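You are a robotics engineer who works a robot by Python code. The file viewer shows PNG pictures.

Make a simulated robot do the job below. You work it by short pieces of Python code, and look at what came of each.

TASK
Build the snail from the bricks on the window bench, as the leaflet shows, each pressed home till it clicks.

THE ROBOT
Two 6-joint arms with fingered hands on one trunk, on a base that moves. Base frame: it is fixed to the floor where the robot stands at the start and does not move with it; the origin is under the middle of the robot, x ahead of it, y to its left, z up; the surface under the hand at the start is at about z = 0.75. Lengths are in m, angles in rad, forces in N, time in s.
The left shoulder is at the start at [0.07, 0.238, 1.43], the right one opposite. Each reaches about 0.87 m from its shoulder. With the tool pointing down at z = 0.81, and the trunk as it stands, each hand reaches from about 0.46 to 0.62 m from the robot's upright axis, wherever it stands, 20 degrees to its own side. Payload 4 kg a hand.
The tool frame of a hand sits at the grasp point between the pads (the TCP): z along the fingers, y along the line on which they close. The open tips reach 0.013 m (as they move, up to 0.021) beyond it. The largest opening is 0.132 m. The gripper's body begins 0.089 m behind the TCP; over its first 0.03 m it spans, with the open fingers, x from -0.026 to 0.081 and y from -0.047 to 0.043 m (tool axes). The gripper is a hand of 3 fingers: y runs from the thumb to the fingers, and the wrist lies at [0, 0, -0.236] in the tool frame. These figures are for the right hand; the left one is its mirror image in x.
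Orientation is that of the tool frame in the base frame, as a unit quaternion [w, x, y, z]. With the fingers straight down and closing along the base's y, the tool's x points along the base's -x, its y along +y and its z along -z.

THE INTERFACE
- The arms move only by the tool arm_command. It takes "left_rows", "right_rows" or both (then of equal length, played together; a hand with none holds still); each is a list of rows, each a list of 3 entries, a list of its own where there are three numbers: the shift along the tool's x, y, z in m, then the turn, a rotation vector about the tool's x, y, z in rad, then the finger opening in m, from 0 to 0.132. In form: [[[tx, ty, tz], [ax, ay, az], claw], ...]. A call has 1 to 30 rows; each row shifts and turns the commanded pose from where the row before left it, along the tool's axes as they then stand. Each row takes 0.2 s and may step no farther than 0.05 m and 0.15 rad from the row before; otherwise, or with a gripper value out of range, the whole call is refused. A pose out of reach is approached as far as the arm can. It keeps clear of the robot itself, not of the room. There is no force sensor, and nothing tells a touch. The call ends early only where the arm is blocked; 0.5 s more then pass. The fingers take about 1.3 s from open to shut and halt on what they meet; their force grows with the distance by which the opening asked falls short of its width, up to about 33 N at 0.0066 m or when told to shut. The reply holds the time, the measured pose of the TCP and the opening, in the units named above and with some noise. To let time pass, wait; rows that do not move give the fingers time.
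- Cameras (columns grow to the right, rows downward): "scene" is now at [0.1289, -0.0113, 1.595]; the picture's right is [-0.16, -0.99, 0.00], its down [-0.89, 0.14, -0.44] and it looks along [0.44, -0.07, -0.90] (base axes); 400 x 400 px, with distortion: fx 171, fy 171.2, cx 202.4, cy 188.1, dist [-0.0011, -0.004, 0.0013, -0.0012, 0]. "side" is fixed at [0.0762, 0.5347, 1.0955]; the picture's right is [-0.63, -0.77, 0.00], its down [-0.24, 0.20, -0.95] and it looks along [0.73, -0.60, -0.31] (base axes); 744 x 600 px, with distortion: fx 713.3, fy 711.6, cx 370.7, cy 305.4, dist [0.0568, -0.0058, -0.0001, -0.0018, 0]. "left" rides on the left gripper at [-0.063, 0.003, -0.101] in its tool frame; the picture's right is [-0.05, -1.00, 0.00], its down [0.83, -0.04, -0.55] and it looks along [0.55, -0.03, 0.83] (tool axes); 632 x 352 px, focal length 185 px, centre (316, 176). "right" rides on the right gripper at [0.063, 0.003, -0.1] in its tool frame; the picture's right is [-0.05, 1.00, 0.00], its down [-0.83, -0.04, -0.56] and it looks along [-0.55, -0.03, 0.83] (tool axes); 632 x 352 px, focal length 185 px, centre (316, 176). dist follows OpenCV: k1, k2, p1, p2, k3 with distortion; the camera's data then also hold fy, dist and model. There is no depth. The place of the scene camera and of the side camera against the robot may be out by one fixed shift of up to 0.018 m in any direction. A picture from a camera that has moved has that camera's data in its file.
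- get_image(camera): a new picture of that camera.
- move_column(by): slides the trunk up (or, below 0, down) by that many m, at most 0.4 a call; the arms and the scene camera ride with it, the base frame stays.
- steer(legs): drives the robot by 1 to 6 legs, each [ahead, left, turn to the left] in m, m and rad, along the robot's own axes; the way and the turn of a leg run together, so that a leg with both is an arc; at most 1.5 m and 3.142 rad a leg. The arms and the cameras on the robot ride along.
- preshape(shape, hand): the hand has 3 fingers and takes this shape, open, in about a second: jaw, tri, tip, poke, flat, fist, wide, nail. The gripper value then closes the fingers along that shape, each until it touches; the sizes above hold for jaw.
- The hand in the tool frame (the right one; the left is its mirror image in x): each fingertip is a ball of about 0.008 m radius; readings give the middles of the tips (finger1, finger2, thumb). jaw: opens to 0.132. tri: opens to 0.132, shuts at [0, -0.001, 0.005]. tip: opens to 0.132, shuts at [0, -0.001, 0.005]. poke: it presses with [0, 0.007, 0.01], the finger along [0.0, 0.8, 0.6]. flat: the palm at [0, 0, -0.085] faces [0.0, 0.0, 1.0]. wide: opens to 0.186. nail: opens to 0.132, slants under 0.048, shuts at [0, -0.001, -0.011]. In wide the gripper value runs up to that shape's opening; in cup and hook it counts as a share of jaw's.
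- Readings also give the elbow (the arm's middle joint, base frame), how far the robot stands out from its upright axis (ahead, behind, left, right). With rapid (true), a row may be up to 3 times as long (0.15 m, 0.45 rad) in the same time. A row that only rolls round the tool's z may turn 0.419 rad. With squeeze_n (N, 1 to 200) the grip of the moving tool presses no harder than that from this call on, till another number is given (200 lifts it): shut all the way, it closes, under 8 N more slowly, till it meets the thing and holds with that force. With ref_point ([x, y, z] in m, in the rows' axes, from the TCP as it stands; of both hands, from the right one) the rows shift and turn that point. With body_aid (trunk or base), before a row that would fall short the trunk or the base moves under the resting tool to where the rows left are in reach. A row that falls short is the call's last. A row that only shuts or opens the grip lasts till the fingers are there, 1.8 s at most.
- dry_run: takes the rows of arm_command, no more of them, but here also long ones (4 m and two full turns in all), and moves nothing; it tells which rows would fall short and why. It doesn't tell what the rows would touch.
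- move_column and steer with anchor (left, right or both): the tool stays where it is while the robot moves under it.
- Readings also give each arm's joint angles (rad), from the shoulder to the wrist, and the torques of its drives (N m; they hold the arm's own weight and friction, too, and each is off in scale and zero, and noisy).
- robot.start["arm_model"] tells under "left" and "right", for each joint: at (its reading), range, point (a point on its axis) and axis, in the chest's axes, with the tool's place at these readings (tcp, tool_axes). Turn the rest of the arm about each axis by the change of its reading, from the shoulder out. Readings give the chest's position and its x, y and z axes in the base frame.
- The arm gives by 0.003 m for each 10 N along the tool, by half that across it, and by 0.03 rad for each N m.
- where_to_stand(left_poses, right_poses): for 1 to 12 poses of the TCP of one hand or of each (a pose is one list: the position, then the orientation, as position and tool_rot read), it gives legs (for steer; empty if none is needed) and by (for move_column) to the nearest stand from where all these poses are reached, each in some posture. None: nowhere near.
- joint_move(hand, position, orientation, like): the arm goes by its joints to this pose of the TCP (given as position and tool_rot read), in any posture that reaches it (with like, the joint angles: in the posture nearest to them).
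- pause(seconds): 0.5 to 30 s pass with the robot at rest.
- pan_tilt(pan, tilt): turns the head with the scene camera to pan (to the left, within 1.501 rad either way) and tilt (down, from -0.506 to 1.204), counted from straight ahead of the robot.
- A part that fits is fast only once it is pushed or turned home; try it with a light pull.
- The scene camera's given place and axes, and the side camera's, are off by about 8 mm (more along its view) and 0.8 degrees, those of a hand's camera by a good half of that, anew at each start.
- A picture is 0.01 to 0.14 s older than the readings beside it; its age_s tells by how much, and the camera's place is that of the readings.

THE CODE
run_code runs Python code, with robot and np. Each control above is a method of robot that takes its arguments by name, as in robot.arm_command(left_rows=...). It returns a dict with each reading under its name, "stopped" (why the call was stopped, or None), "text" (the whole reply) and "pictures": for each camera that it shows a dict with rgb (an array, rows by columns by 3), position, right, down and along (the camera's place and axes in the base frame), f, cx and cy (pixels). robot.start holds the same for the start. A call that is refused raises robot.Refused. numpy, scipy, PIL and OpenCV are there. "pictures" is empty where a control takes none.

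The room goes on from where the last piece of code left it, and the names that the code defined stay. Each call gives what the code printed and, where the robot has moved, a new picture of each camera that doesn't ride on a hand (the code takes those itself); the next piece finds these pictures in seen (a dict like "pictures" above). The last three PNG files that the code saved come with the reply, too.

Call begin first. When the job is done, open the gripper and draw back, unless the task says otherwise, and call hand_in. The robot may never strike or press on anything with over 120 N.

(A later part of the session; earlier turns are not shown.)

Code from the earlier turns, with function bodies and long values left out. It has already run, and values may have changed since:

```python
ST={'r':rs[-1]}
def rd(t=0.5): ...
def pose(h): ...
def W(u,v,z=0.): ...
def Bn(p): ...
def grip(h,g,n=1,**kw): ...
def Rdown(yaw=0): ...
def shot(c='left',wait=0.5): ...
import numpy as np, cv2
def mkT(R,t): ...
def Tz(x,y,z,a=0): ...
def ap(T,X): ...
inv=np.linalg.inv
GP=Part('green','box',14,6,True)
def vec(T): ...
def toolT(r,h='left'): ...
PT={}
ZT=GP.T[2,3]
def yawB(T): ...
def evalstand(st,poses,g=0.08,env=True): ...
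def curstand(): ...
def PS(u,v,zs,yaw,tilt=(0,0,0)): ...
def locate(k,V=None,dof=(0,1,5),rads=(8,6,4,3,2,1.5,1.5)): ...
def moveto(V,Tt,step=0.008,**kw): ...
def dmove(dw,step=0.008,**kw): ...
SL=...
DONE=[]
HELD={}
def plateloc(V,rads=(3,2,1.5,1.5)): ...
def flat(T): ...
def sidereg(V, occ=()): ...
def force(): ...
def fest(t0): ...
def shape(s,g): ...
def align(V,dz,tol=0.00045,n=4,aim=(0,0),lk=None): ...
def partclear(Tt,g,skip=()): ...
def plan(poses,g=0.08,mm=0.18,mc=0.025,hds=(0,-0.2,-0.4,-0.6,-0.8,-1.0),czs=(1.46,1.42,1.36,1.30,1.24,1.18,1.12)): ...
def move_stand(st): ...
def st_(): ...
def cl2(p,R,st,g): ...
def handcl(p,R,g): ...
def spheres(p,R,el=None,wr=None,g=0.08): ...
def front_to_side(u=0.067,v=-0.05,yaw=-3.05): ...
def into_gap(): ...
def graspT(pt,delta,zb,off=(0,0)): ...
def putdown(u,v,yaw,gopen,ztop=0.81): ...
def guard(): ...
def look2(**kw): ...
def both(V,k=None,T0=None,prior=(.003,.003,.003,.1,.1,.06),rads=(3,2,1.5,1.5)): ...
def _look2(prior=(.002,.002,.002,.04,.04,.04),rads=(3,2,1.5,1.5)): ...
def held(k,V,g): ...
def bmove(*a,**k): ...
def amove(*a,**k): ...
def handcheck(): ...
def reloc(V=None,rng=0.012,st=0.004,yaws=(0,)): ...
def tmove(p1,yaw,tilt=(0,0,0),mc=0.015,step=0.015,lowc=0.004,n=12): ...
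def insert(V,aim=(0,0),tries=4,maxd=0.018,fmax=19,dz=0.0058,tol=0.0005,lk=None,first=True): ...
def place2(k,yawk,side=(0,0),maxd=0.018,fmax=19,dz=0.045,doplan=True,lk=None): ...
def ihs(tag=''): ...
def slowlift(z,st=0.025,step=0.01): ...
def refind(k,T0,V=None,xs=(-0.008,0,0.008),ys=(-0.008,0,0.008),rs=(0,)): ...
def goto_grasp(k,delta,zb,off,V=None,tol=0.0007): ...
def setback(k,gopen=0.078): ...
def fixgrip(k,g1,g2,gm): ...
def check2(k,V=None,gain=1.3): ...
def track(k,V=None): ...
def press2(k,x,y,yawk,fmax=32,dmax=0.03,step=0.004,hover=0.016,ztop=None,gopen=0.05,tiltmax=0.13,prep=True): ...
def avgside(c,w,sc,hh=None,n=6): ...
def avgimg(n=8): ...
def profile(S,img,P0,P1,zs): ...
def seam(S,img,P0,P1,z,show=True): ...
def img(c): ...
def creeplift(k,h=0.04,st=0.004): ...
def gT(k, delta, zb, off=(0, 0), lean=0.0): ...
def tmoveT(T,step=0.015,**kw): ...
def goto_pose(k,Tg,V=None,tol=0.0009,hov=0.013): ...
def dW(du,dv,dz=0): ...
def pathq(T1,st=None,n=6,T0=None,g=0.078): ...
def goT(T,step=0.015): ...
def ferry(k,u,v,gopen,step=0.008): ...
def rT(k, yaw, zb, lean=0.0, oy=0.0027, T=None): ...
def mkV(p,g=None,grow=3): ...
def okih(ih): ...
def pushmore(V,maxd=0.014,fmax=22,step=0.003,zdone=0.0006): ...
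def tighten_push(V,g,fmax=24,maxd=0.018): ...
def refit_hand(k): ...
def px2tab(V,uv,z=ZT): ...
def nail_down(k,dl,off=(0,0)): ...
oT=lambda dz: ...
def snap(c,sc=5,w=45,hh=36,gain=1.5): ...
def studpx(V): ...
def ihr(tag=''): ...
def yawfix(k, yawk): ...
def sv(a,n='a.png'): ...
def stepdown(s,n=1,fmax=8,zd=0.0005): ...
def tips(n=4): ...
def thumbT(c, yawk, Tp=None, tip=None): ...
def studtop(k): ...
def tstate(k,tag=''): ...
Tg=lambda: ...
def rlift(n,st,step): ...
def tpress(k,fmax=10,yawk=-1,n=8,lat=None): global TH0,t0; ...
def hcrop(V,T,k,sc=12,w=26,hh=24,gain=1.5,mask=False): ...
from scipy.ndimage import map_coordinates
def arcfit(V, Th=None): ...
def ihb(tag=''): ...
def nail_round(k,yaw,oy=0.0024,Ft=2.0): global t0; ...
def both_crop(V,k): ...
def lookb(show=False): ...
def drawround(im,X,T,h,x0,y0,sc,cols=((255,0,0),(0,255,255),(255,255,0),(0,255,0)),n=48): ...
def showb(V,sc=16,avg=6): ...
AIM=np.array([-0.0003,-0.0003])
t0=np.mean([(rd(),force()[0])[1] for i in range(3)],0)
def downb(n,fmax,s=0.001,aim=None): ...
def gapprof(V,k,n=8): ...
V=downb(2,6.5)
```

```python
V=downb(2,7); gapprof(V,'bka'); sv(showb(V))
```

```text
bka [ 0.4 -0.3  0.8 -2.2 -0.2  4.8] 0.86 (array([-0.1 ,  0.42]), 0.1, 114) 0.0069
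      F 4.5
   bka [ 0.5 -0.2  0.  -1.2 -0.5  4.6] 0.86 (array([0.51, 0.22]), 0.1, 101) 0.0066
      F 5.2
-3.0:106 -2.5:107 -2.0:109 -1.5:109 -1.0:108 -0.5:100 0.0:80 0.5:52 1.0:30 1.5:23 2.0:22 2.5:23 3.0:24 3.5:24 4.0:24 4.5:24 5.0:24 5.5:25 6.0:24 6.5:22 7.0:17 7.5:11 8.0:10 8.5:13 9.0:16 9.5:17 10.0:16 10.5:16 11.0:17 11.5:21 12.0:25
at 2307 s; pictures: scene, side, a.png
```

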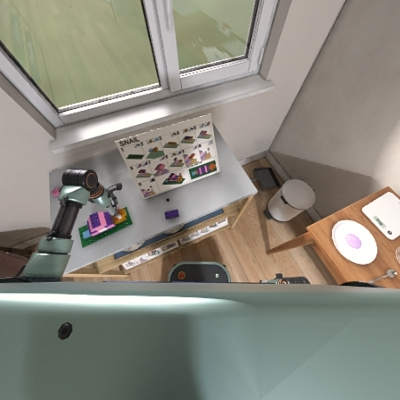

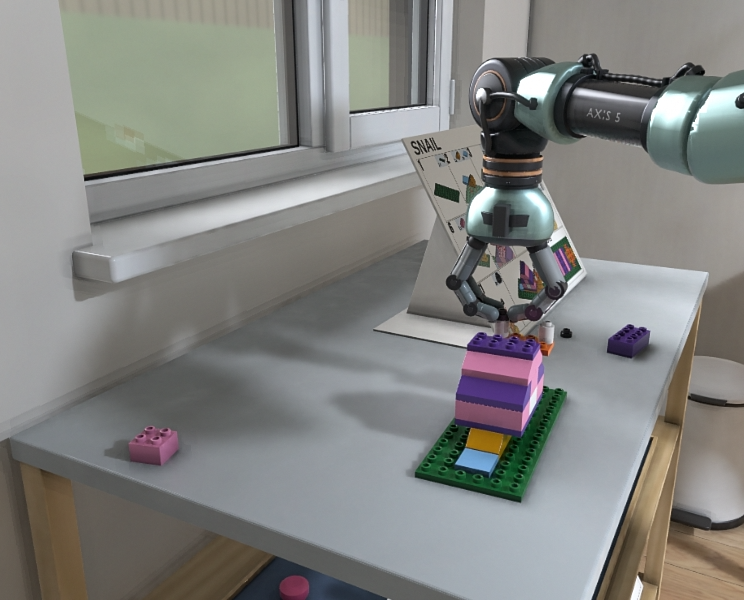

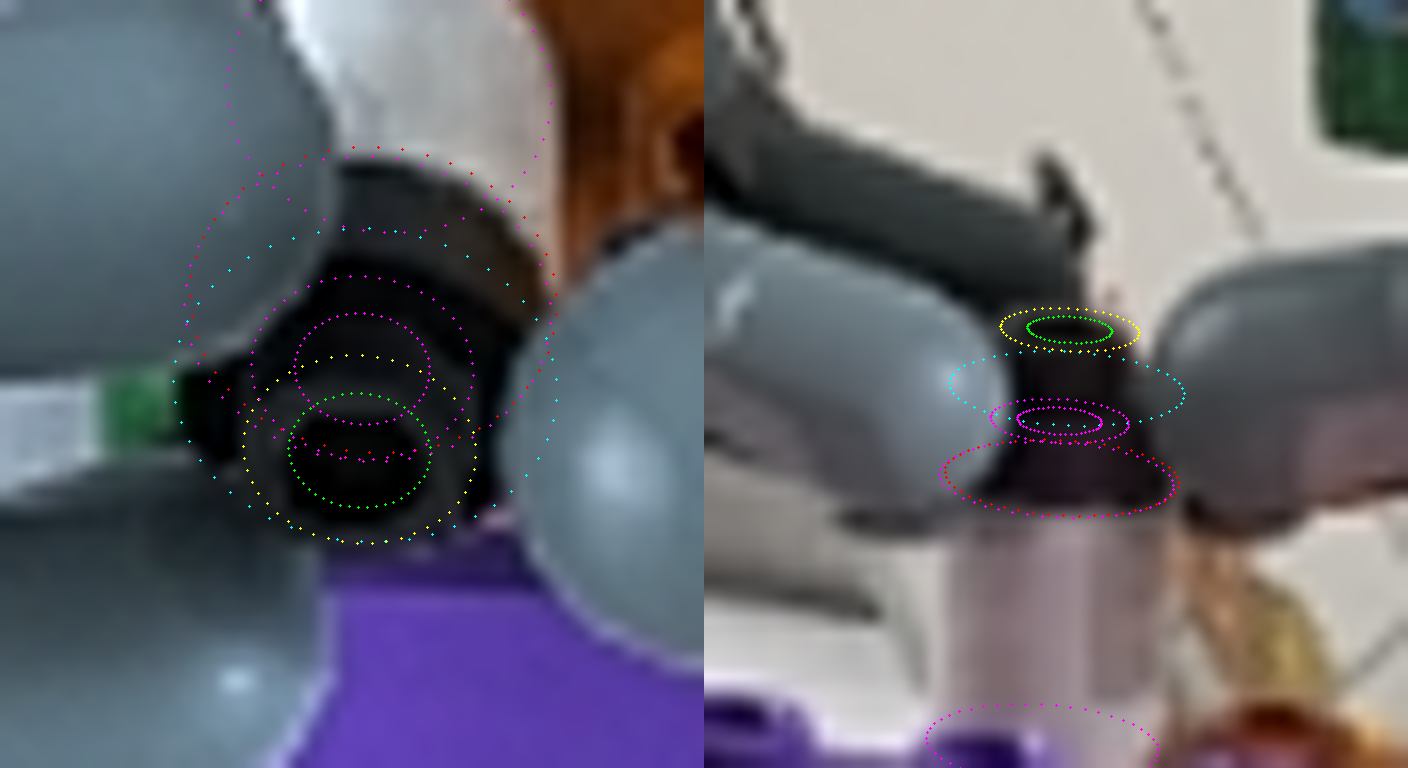

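```python
dmove([0,0,0.002],0.002); rd(); print(fest(t0))
grip('left',0.0125); grip('left',0.018); HELD.clear(); PT['bka'].T=GP.T@SL['bka']@Tz(0,0,0.0005)
dmove([0,0,0.02],0.004); dmove([0,0,0.025],0.008); shape('jaw',0.06); grip('left',0.06,squeeze_n=200)
dmove([0,0,-0.012],0.006)
V=check2('bka'); sv(V.img); gapprof(V,'bka')
```

```text
3.039584335830526
bka plate [ 1.1 -0.6  0.7  0.6] 0.89
  bka [  0.1  -0.2   0.1 -10.2 -25.7   0.1] 0.67 0.85
  bka [  0.1  -0.2   0.2  -9.5 -21.7  -0.1] 0.65 0.85
  bka [  0.1  -0.2   0.2  -6.9 -15.4  -0.1] 0.65 0.85
-3.0:149 -2.5:148 -2.0:143 -1.5:145 -1.0:163 -0.5:179 0.0:160 0.5:105 1.0:52 1.5:30 2.0:27 2.5:30 3.0:33 3.5:34 4.0:34 4.5:34 5.0:35 5.5:35 6.0:35 6.5:32 7.0:28 7.5:23 8.0:24 8.5:29 9.0:33 9.5:34 10.0:33 10.5:32 11.0:33 11.5:35 12.0:36
at 2317 s; pictures: scene, side, a.png
```

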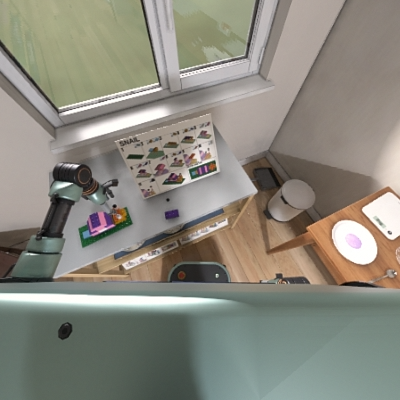

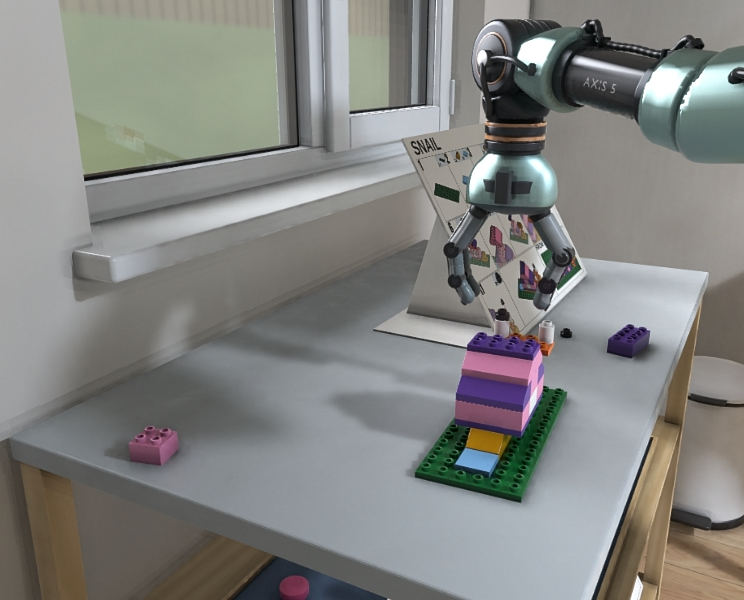

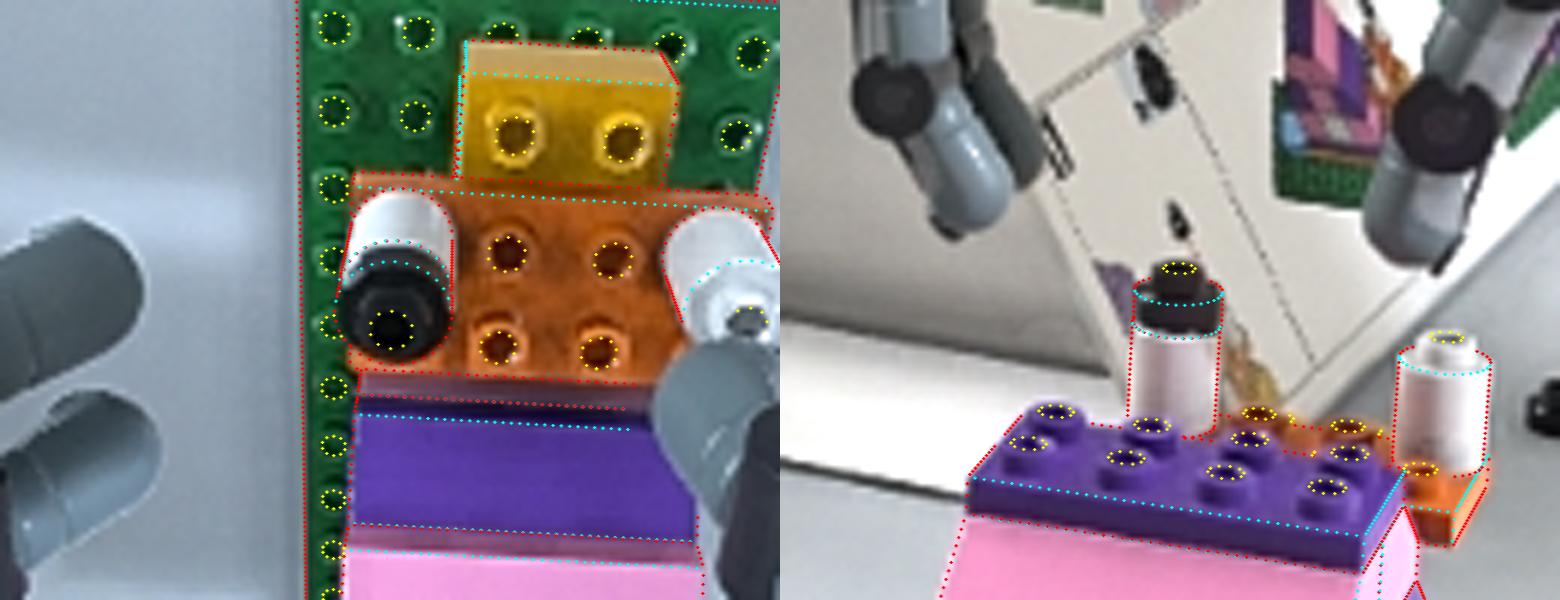

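```python
dmove([0,0,0.008]); a=tpress('bka',fmax=8); sv(a,'b.png')
dmove(dW(-0.03,0,0.006),0.008); DONE.append('bka'); V=check2('bka'); sv(V.img); V=check2('wra'); V=check2('org')
for yaw in (-3.04,-2.6,-2.2,-1.8,-1.47):
    P=PS(0.49,-0.458,(0.748,0.79),yaw); print(yaw,evalstand(curstand(),P,0.03)[:2],partclear(mkT(Rdown(yaw),W(0.49,-0.458,0.76)),0.04,skip=('bkb',)),handcl(W(0.49,-0.458,0.755),Rdown(yaw),0.04).round(3))
print(Bn(PT['sp4'].T[:3,3]),yawB(PT['sp4'].T),PT['sp4'].a,PT['sp4'].b)
```

```text
clear (0.0023, 'wra') top [-0.8  0.5  1.1]
 F 0.1 thumb [-0.9  1.   5.7] tip [  0.1 -39.4   3.8] part [-1.1 -0.4  0.7 -5.9 43.  -0.8] 0.75 plate [-0.4  0.4]
 F -0.4 thumb [-0.6 -0.   0.7] tip [  0.1 -39.4   3.8] part [-1.1 -0.4  0.6  4.4 42.2 -0.3] 0.75 plate [0.8 0.8]
 F 1.2 thumb [ 0.6 -0.3 -1.4] tip [ -0.3 -39.1   4.6] part [-1.1 -0.5  0.6  9.  56.6 -0.4] 0.81 plate [-0.9 -0.9]
 F 2.3 thumb [ 0.5 -0.3 -2.2] tip [ -0.3 -39.1   4.6] part [-0.9 -0.3  0.3  7.4 42.5  0. ] 0.85 plate [-0.3  0.2]
 F 3.6 thumb [ 0.5 -1.3 -3. ] tip [ -0.3 -39.1   4.6] part [-0.5 -0.3  0.3  6.7 17.4  0.1] 0.92 plate [0.4 0.6]
 F 6.7 thumb [ 0.5 -0.9 -3. ] tip [ -0.3 -39.1   4.6] part [-0.8  0.1  0.2 13.1 37.1 -0.2] 0.98 plate [-0.7 -0.5]
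 F 7.9 thumb [-0.2 -0.6 -3. ] tip [  0.3 -38.9   3.5] part [-0.8  0.2  0.1 24.6 40.  -0.7] 0.96 plate [ 0.9 -0.7]
 F 12.2 thumb [ 0.3 -0.  -3.8] tip [ -0.1 -38.2   5.1] part [-0.8  0.2 -0.  21.3 42.  -0.7] 0.92 plate [0.3 0.4]
bka plate [-0.7  0.1  0.3  1.4] 0.86
  bka [ 0.2  0.2 -0.6  0.7 -8.9 -0.1] 0.74 0.83
  bka [ 0.2  0.2 -0.6 -0.4 -9.1 -0.2] 0.73 0.83
  bka [  0.2   0.2  -0.5   2.4 -11.   -0.3] 0.71 0.83
wra plate [-0.  -0.1  0.3  0.5] 0.85
  wra [ -0.1  -0.2   0.5 -40.5 -14.7   0.1] 0.88 0.83
  wra [ -0.   -0.3   0.6 -39.9 -15.8  -0.2] 0.83 0.83
  wra [  0.   -0.3   0.8 -41.8 -19.1  -0.3] 0.85 0.83
org plate [ 0.  -0.   0.3 -0. ] 0.85
  org [ 0.2  0.2  0.5  8.6  2.3 -6.8] 0.81 0.83
  org [ 0.2  0.2  0.4  7.9  2.8 -6.4] 0.81 0.84
  org [ 0.2  0.2  0.5  9.2  1.6 -6.8] 0.81 0.84
-3.04 (np.float64(-0.019035281593084208), -1) (0.0476, 'sp4') [0.023 0.022 0.322 0.37 ]
-2.6 (np.float64(-0.019035281593084208), -1) (0.0319, 'sp4') [0.013 0.014 0.323 0.37 ]
-2.2 (np.float64(-0.019035281593084208), -1) (0.021, 'sp4') [0.008 0.009 0.318 0.362]
-1.8 (np.float64(-0.019035281593084208), -1) (0.0175, 'sp4') [0.005 0.009 0.315 0.359]
-1.47 (np.float64(-0.019035281593084208), -1) (0.0181, 'sp4') [0.005 0.009 0.315 0.359]
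[ 0.4083 -0.4534  0.7508] -0.13195000377240307 0.01565 0.03165
at 2337 s; pictures: scene, side, b.png, a.png
```

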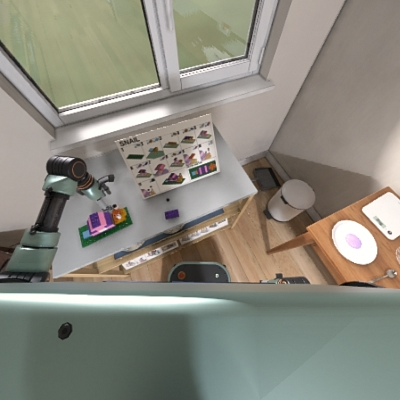

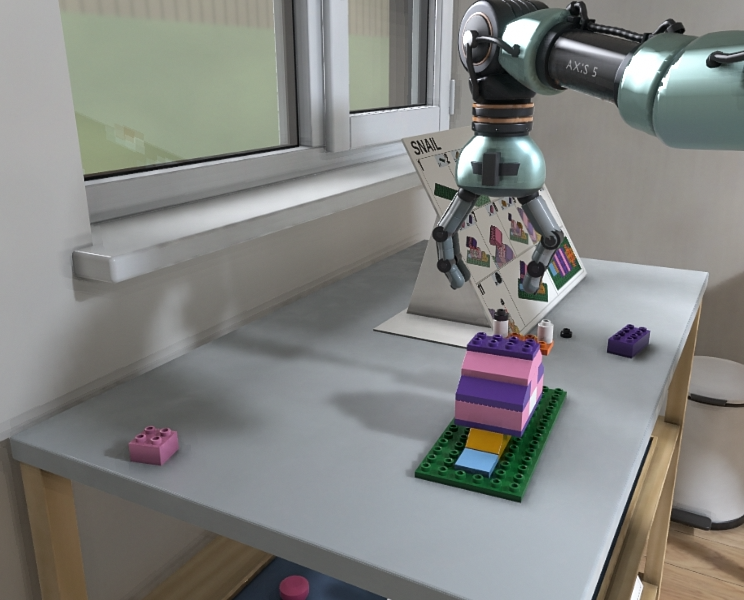

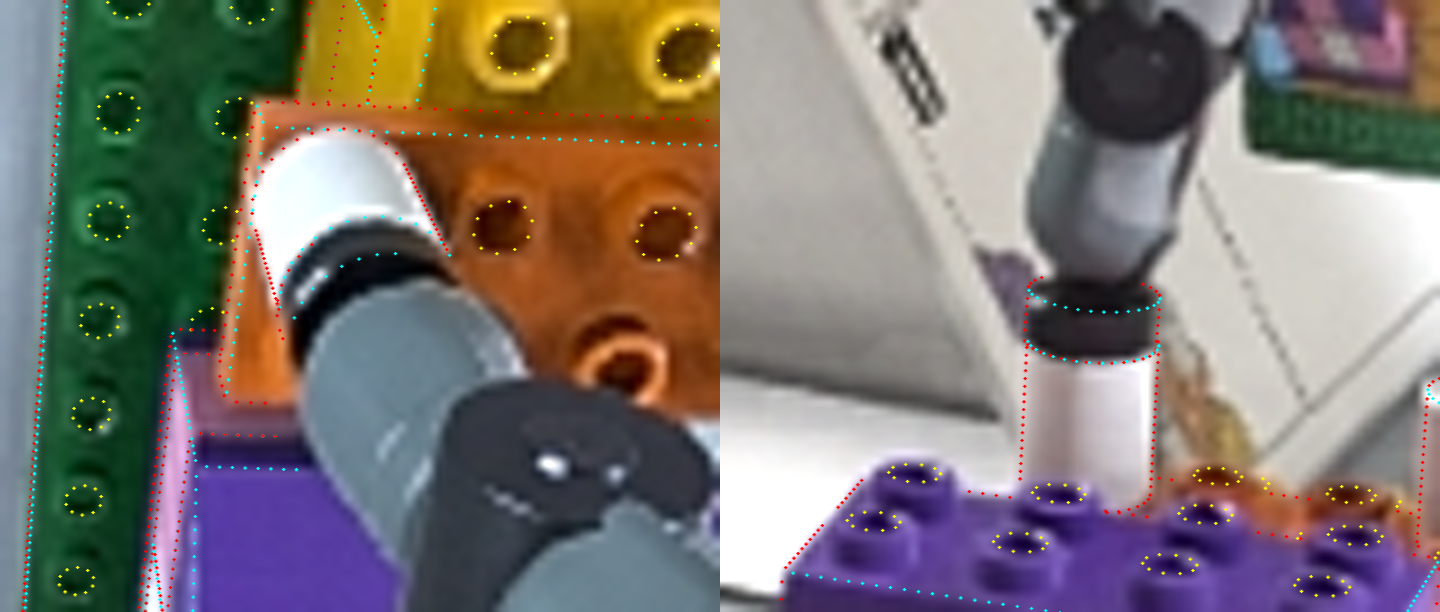

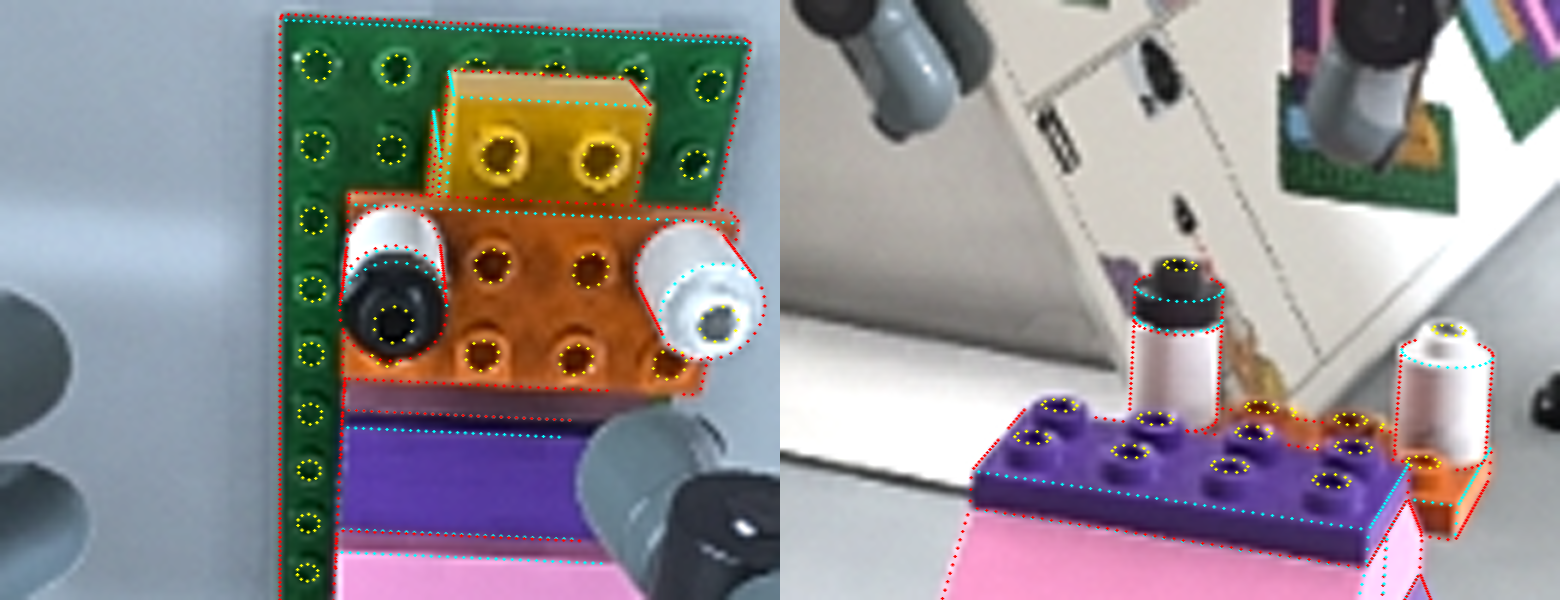

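```python
PA=PS(0.49,-0.458,(0.748,0.79,0.86),-3.1)+PS(0.47,-0.36,(0.755,),-3.1)+PS(0.43,-0.34,(0.755,0.86),-3.1)+PS(0.43,-0.33,(0.75,),-1.47)
PB=PS(0.45,-0.32,(0.755,0.86),-1.47)+PS(0.452,-0.247,(0.835,0.88),-1.47)+PS(0.49,-0.243,(0.86,0.89),-1.47)
for P in (PA+PB,PA):
    r=plan(P,0.03,mc=0.018); print(r)
    if r is not None: print(evalstand(r[0],P,0.03)[2].round(2))
```

```text
(array([-0.0894, -0.5   , -0.397 ,  1.3617]), np.float64(0.19918970513522316), np.float64(0.020462206963064097))
[[ 0.39  0.05  0.    0.97  0.04 -1.36 -1.16]
 [ 0.35  0.05  0.    1.16  0.05 -1.52 -1.15]
 [ 0.34  0.06  0.    1.4   0.06 -1.74 -1.14]
 [ 0.19  0.24  0.    1.23  0.24 -1.43 -1.21]
 [ 0.04  0.28  0.    1.41  0.28 -1.45 -1.18]
 [ 0.02  0.39  0.    1.75  0.39 -1.75 -1.07]
 [ 0.03  0.3   0.    1.39  0.31 -1.43  0.44]
 [ 0.08  0.33  0.    1.34  0.34 -1.43  0.42]
 [ 0.05  0.45  0.    1.68  0.46 -1.72  0.54]
 [-0.04  0.64  0.    1.58  0.64 -1.54  0.51]
 [-0.05  0.73  0.    1.7   0.73 -1.62  0.59]
 [ 0.09  0.64  0.    1.49  0.64 -1.6   0.45]
 [ 0.09  0.7   0.    1.57  0.7  -1.66  0.5 ]]
(array([-0.0894, -0.5   , -0.397 ,  1.3617]), np.float64(0.19918970513522316), np.float64(0.020462206963064097))
[[ 0.39  0.05  0.    0.97  0.04 -1.36 -1.16]
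 [ 0.35  0.05  0.    1.16  0.05 -1.52 -1.15]
 [ 0.34  0.06  0.    1.4   0.06 -1.74 -1.14]
 [ 0.19  0.24  0.    1.23  0.24 -1.43 -1.21]
 [ 0.04  0.28  0.    1.41  0.28 -1.45 -1.18]
 [ 0.02  0.39  0.    1.75  0.39 -1.75 -1.07]
 [ 0.03  0.3   0.    1.39  0.31 -1.43  0.44]]
at 2337 s; pictures: none, as the robot has not moved
```

```python
dmove([0,0,0.905-pose('left')[0][2]],0.01)
move_stand([-0.089,-0.50,-0.397,1.362])
tmove(W(0.44,-0.34,0.89),-3.1,step=0.015); shape('nail',0.028)
V=mkV(shot()); Tp,info=plateloc(V,(8,6,4,3,2,1.5,1.5)); print((vec(inv(GP.T)@Tp)*1000).round(1),info['inl'])
tmove(W(0.485,-0.458,0.85),-3.1,step=0.015); tmove(W(0.486,-0.458,0.79),-3.1,step=0.012)
V=refind('bkb',PT['bkb'].T,xs=(-0.005,0,0.005),ys=(-0.005,0,0.005)); print(Bn(PT['bkb'].T[:3,3]))
sv(snap(PT['bkb'].T[:3,3],sc=7)); sv(cv2.resize(V.p['rgb'],None,fx=2,fy=2,interpolation=cv2.INTER_CUBIC),'b.png')
```

```text
base [-0.0867 -0.4961 -0.398 ]
stand [-0.0867 -0.4961 -0.398   1.3625] tcp [ 0.4348 -0.3104  0.9054]
[  0.4  -0.8   0.8 -15.1  -4.7  -4.5] 0.79
[(0.85, array([-0.,  0.,  0.,  0.,  0., -0.])), (0.85, array([-0.,  0.,  0.,  0.,  0., -0.]))]
bkb moved [ 0.   0.1  0.   0.   0.  -0. ] 79 0.85 0.4
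[ 0.4898 -0.4572  0.7508]
at 2352 s; pictures: scene, side, a.png, b.png
```

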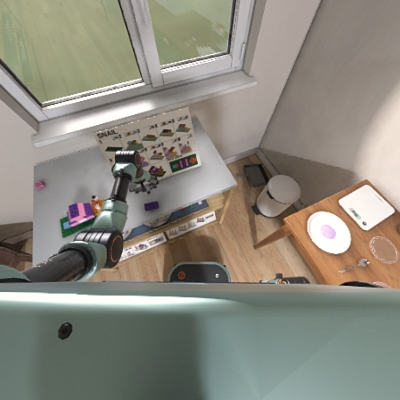

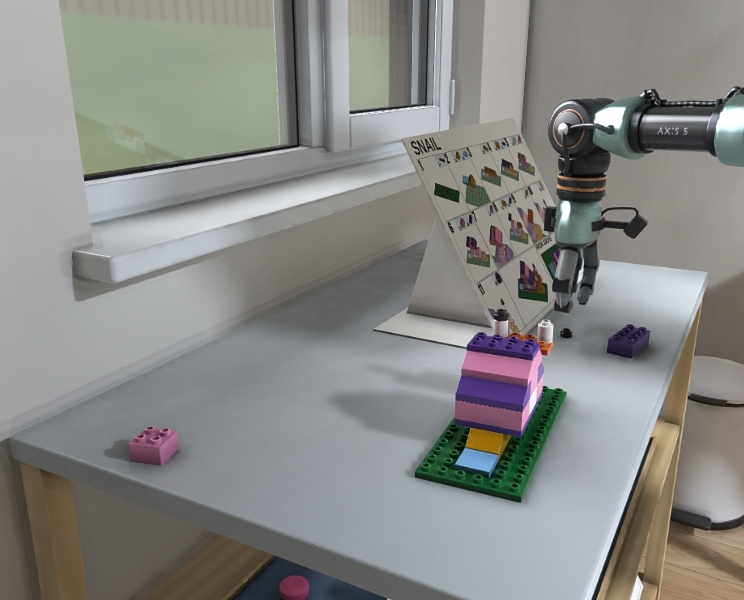

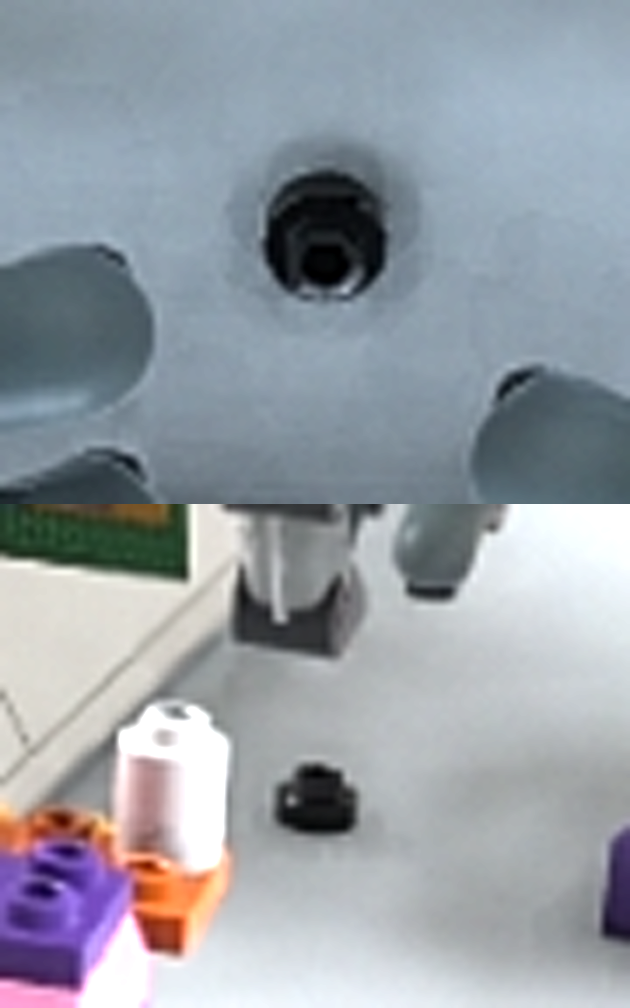

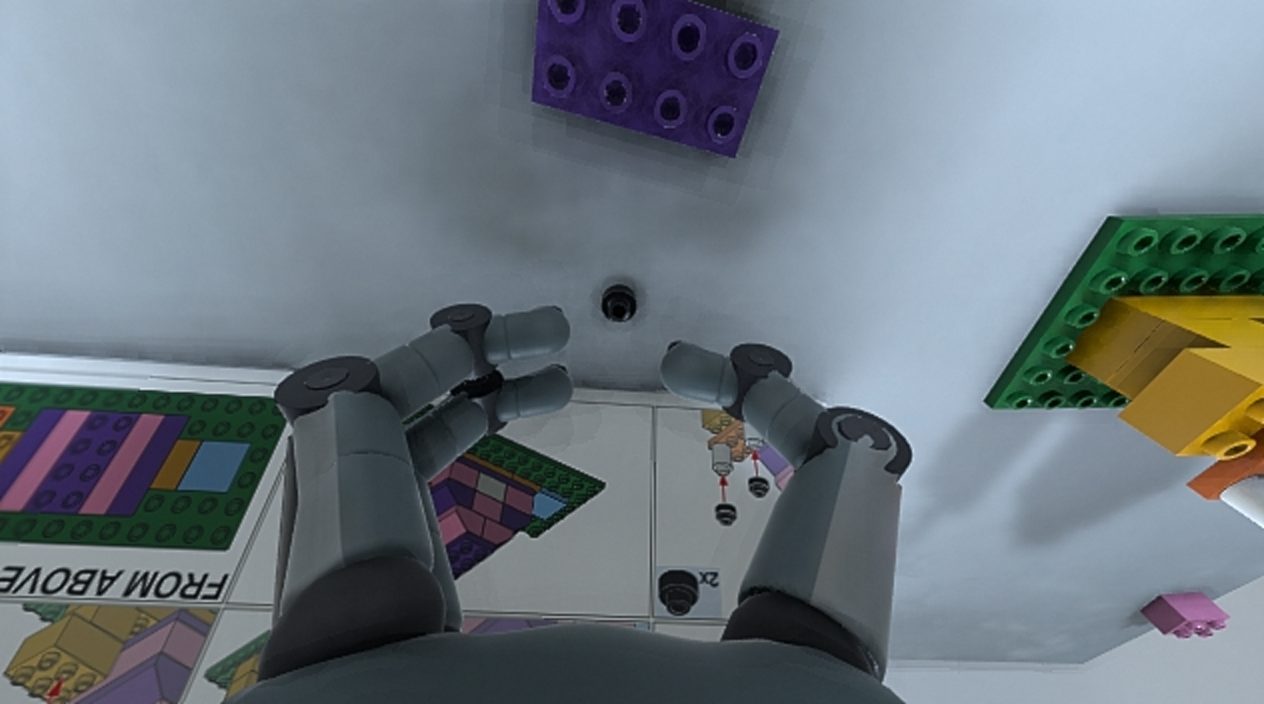

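```python
moveto(V,rT('bkb',-3.1,0.014-0.0048,oy=0.0024),step=0.006)
V=nail_round('bkb',-3.1,Ft=2.5); st_()
a=snap(PT['bkb'].T[:3,3],sc=7); sv(a)
```

```text
bkb moved [-2.1  0.4  0.   0.   0.  -0. ] 79 0.49 0.52
bkb moved [ 2.4  0.4  0.   0.   0.  -0. ] 75 0.63 0.37
bkb moved [ 0.8  0.2  0.   0.   0.  -0. ] 73 0.64 0.24
  (-1.6 F 0.5)  (-1.0 F -1.1)  (-2.1 F -0.2)  (-3.5 F -0.2)  (-4.0 F 0.5)  (-3.7 F 3.6)bkb moved [-0.8 -0.8  0.   0.   0.  -0. ] 75 0.59 0.21
 in tool [-0.5  1.6 -3.9] tilt [ 0.001 -0.003]
  w 0.0284 F 3.5 z -3.8 [[21.9, -11.0], [21.1, -11.2], [-23.5, -12.3]]
at 2366 s; pictures: scene, side, a.png
```

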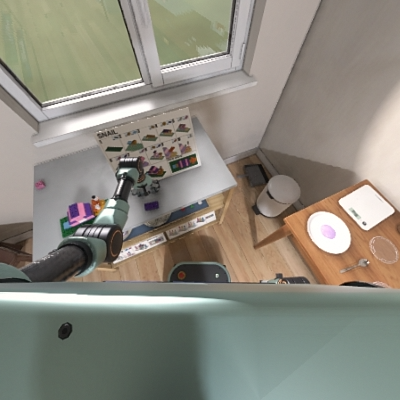

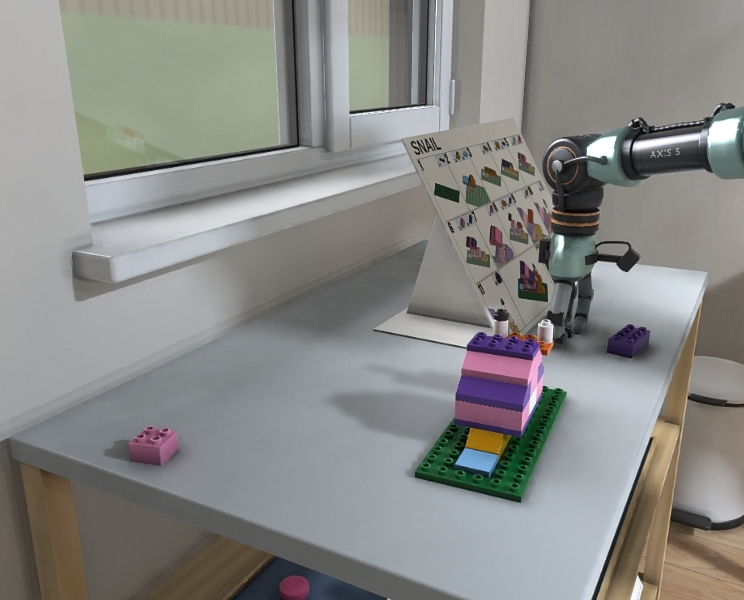

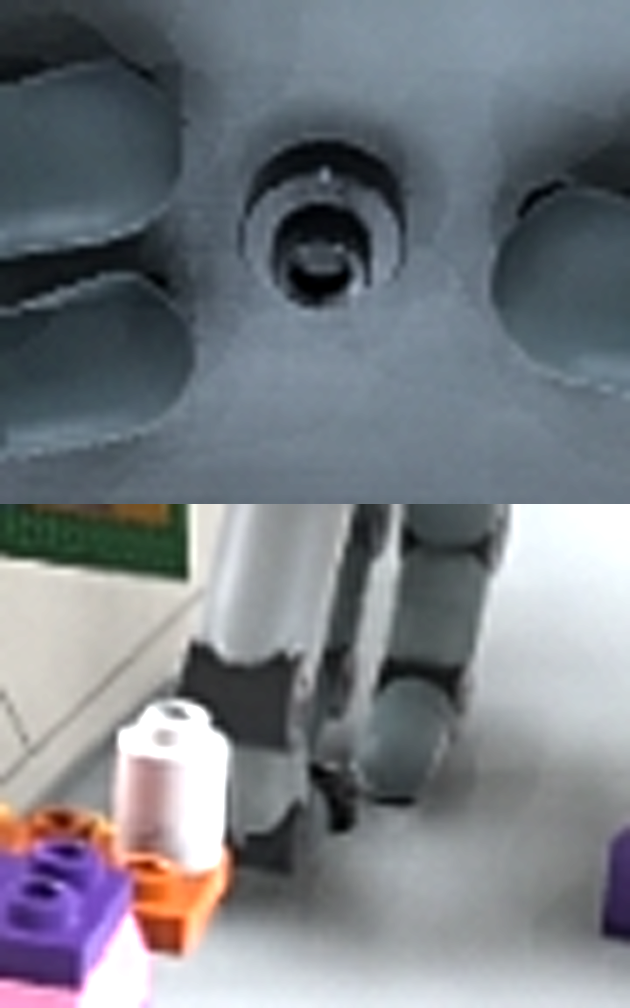

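```python
R=pose('left')[1]; dmove(R@[-0.0011,-0.0004,0]); st_()
V=locate('bkb',rads=(3,2,1.5,1.5)); print(((inv(V.tool)@PT['bkb'].T)[:3,3]*1000).round(1))
grip('left',0.016,squeeze_n=200); st_()
grip('left',0.002,squeeze_n=3); st_(); st_()
V=mkV(shot(),0.007); held('bkb',V,0.007); print(HELD['T'][:3,3]*1000)
HELD['T'][:3,3]=[0.0009,0.0019,-0.0036]; HELD['T0']=HELD['T'].copy()
ims=[ihb('0').c]
dmove([0,0,0.006],0.003); ims.append(ihb('up').c); dmove([0,0,0.003],0.003); rd(1); ims.append(ihb('up').c)
sv(np.hstack(ims))
```

```text
w 0.0281 F 5.4 z -3.7 [[21.9, -11.0], [21.1, -11.2], [-23.5, -12.3]]
bkb moved [-0.6  0.2  0.   0.   0.  -0. ] 75 0.61 0.43
[ 0.6  1.9 -3.5]
  w 0.012 F 1.8 z -4.8 [[13.1, -11.6], [12.6, -12.4], [-15.7, -13.8]]
  w 0.0098 F 2.5 z -4.8 [[11.6, -12.1], [11.6, -11.4], [-13.5, -12.9]]
  w 0.0101 F 2.6 z -4.8 [[11.6, -12.1], [11.6, -11.4], [-13.5, -12.9]]
[-0.0965  1.4775 -5.0416]
0 2371.4 z -1.4 (array([0.48, 0.45]), 0.09, 31) 0.0101
up 2372.7 z 4.7 (array([-0.33,  0.92]), 1.23, 7) 0.0079
up 2374.7 z 7.3 (array([-0.91, -0.81]), 0.3, 13) 0.0062
at 2375 s; pictures: scene, side, a.png
```

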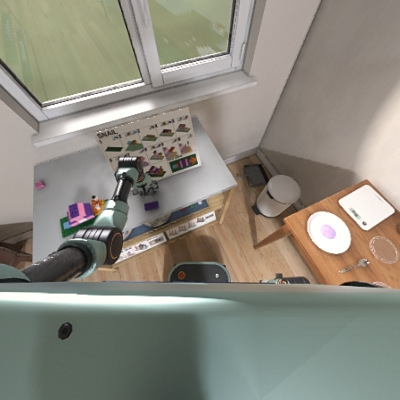

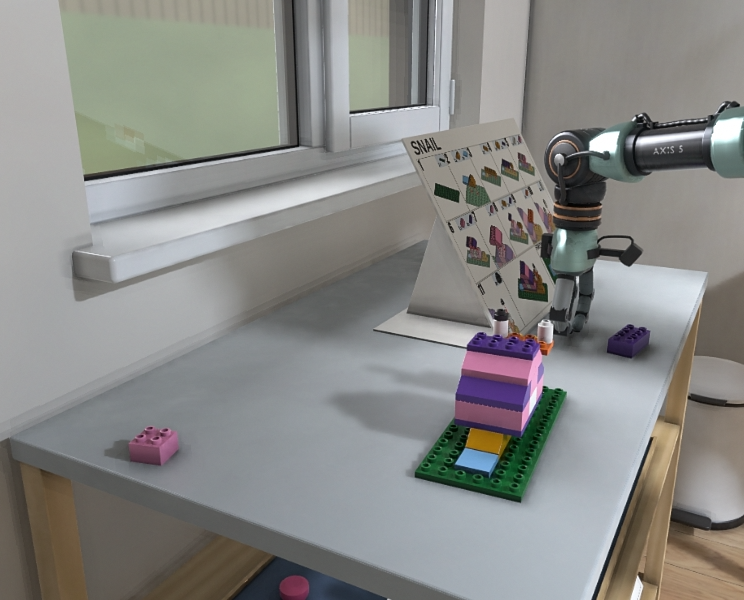

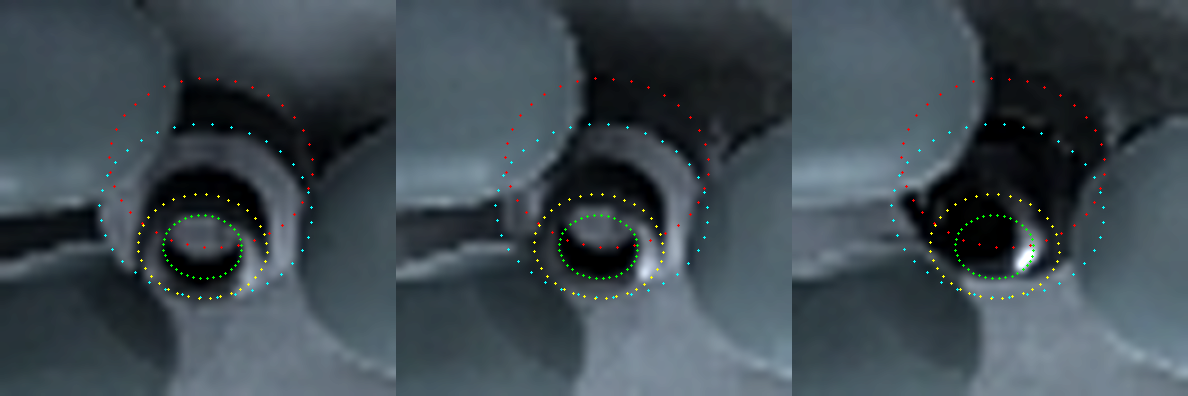

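```python
dmove([0,0,-0.0015]); z=pose('left')[0][2]
way=[(0.476,-0.375,-3.1),(0.445,-0.35,-3.0),(0.432,-0.335,-2.3),(0.42,-0.325,-1.47)]
prev=(0.49,-0.458,-3.1)
for w_ in way:
    print([partclear(mkT(Rdown(prev[2]+(w_[2]-prev[2])*s),W(prev[0]+(w_[0]-prev[0])*s,prev[1]+(w_[1]-prev[1])*s,z+0.012)),0.03) for s in (0.33,0.66,1)]); prev=w_
ims=[]
for u,v,y in way:
    tmove(W(u,v,z),y,step=0.007,lowc=-0.01); V=ihb('f'); ims.append(V.c)
    if ST['r']['left_grip_width']<0.004: print('narrow'); break
sv(np.hstack(ims))
```

```text
[(0.0419, 'sp4'), (0.0338, 'sp4'), (0.028, 'sp4')]
[(0.022, 'sp4'), (0.0196, 'sp4'), (0.0218, 'sp4')]
[(0.0285, 'sp4'), (0.0373, 'sp4'), (0.0482, 'sp4')]
[(0.0538, 'wrb'), (0.046, 'y3'), (0.0267, 'y3')]
f 2378.7 z 6.1 (array([-0.81, -0.6 ]), 0.06, 48) 0.0061
f 2380.9 z 5.4 (array([-0.79, -0.64]), 0.05, 63) 0.0061
f 2383.0 z 7.6 (array([-0.88, -0.36]), 0.09, 64) 0.006
f 2385.2 z 4.9 (array([-0.98, -0.32]), 0.12, 14) 0.006
at 2385 s; pictures: scene, side, a.png
```

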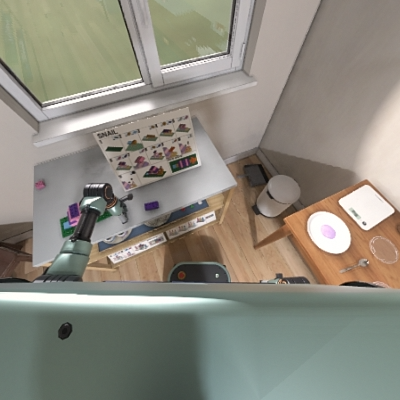

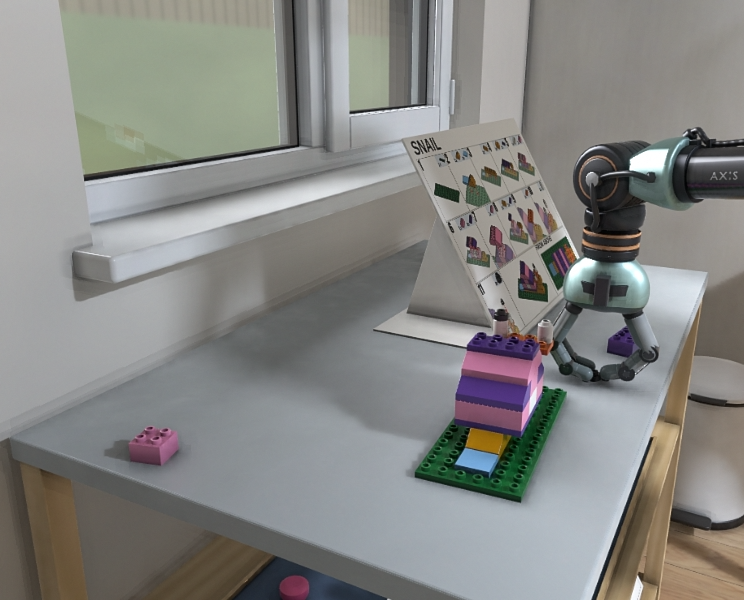

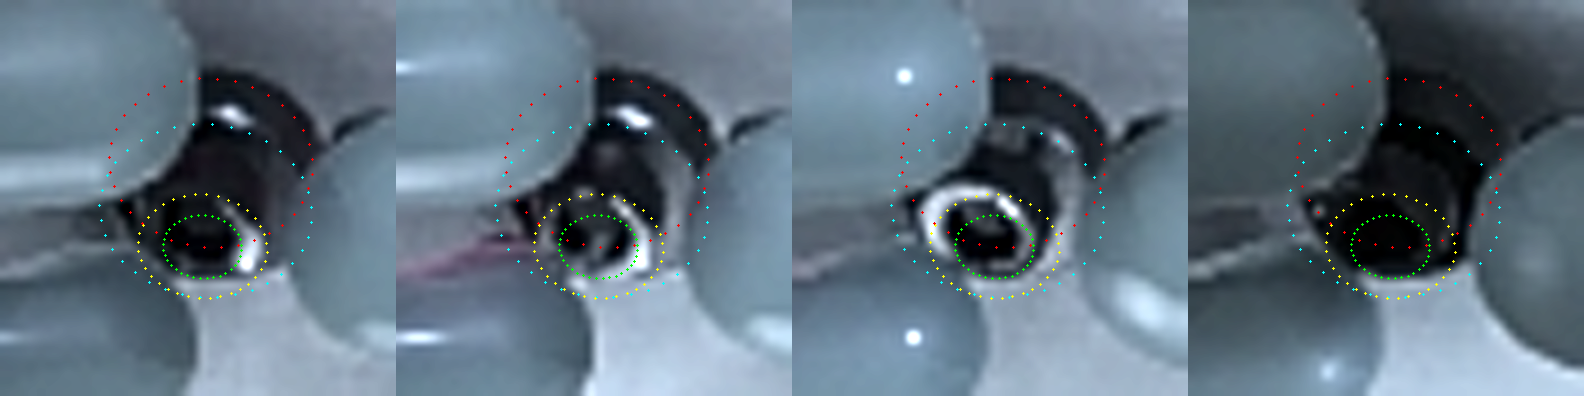

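```python
dmove([0,0,-0.0035],0.002); T=flat(toolT(rd())@HELD['T']); T[2,3]=ZT; HELD.clear()
grip('left',0.016); grip('left',0.026,squeeze_n=200); dmove([0,0,0.008],0.005)
V=refind('bkb',T,xs=(-0.003,0,0.003),ys=(-0.003,0,0.003)); print(Bn(PT['bkb'].T[:3,3]))
a=snap(PT['bkb'].T[:3,3],sc=7)
V=nail_round('bkb',-1.47,Ft=1.6); st_()
sv(np.hstack([a,snap(PT['bkb'].T[:3,3],sc=7)]))
```

```text
[(0.79, array([-0.,  1.,  0.,  0.,  0., -0.])), (0.79, array([-0.,  1.,  0.,  0.,  0., -0.]))]
bkb moved [-0. -0.  0.  0.  0. -0.] 63 0.78 0.29
[ 0.4198 -0.3237  0.7508]
bkb moved [ 0.   0.1  0.   0.   0.  -0. ] 63 0.79 0.31
bkb moved [ 0.7  0.1  0.   0.   0.  -0. ] 59 0.81 0.29
bkb moved [-1.  -0.7  0.   0.   0.  -0. ] 63 0.78 0.28
  (-1.5 F -0.3)  (-1.4 F -0.5)  (-3.2 F 0.5)  (-3.2 F 0.3)  (-2.8 F 2.0)bkb moved [ 0.   0.3  0.   0.   0.  -0. ] 63 0.7 0.45
 in tool [ 0.4  2.8 -4.1] tilt [0.003 0.004]
  w 0.0258 F 3.1 z -2.5 [[21.0, -11.1], [20.4, -11.3], [-22.4, -12.0]]
at 2401 s; pictures: scene, side, a.png
```

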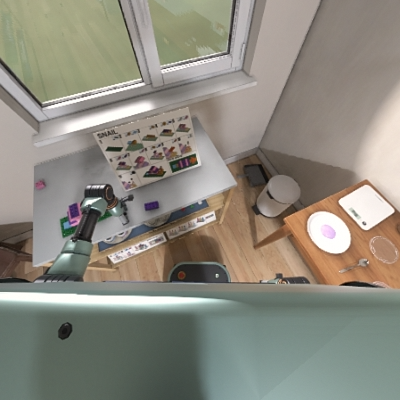

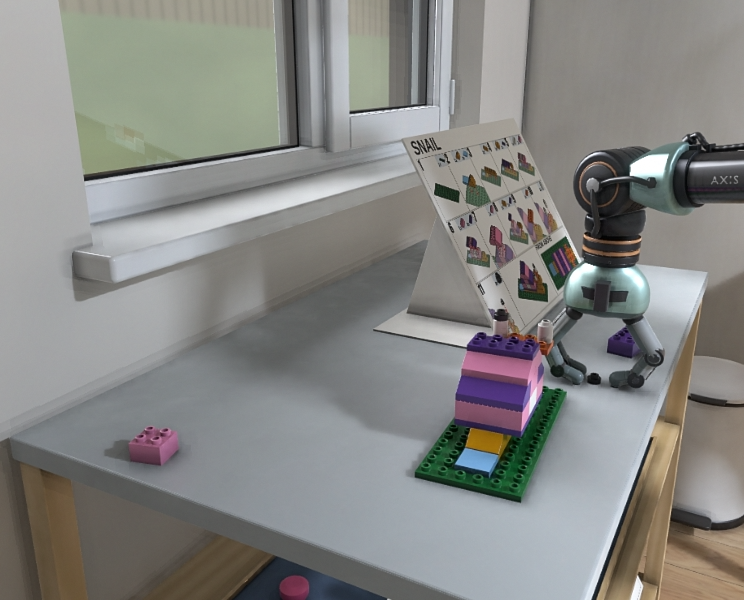

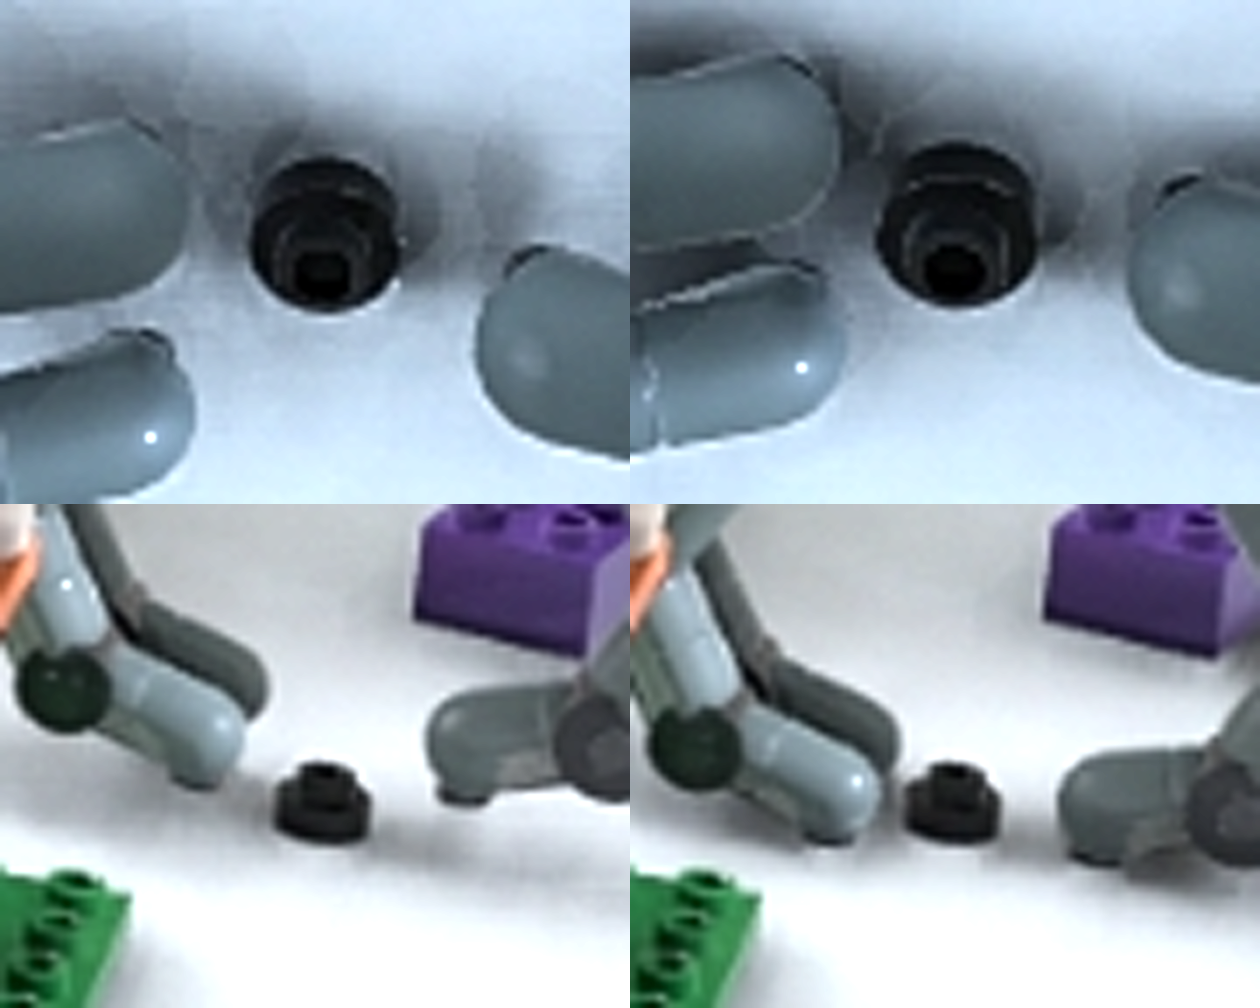

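```python
grip('left',0.016,squeeze_n=200); st_()
grip('left',0.002,squeeze_n=3); st_(); st_()
V=mkV(shot(),0.007); held('bkb',V,0.007); print(HELD['T'][:3,3]*1000)
HELD['T'][:3,3]=[0.0009,0.0019,-0.0035]; HELD['T0']=HELD['T'].copy()
ims=[both_crop(ihb('0'),'bkb')]
if ST['r']['left_grip_width']<0.0082:
    dmove([0,0,0.006],0.003); ims.append(both_crop(ihb('up'),'bkb')); dmove([0,0,0.003],0.003); rd(1); ims.append(both_crop(ihb('up'),'bkb'))
sv(np.hstack(ims))
```

```text
w 0.0123 F 0.8 z -4.5 [[12.5, -12.2], [13.1, -11.8], [-13.7, -13.2]]
  w 0.0078 F 3.0 z -3.8 [[12.3, -10.9], [11.6, -10.7], [-12.1, -11.6]]
  w 0.0078 F 3.0 z -3.8 [[12.3, -10.9], [11.6, -10.7], [-12.1, -11.6]]
[ 1.0754  2.9042 -4.6582]
0 2405.2 z -1.2 (array([0.33, 0.93]), 0.05, 32) 0.0078
up 2406.5 z 4.6 (array([-0.15,  1.22]), 0.59, 12) 0.0077
up 2408.7 z 8.0 (array([-0.16,  1.02]), 0.44, 13) 0.0077
at 2409 s; pictures: scene, side, a.png
```

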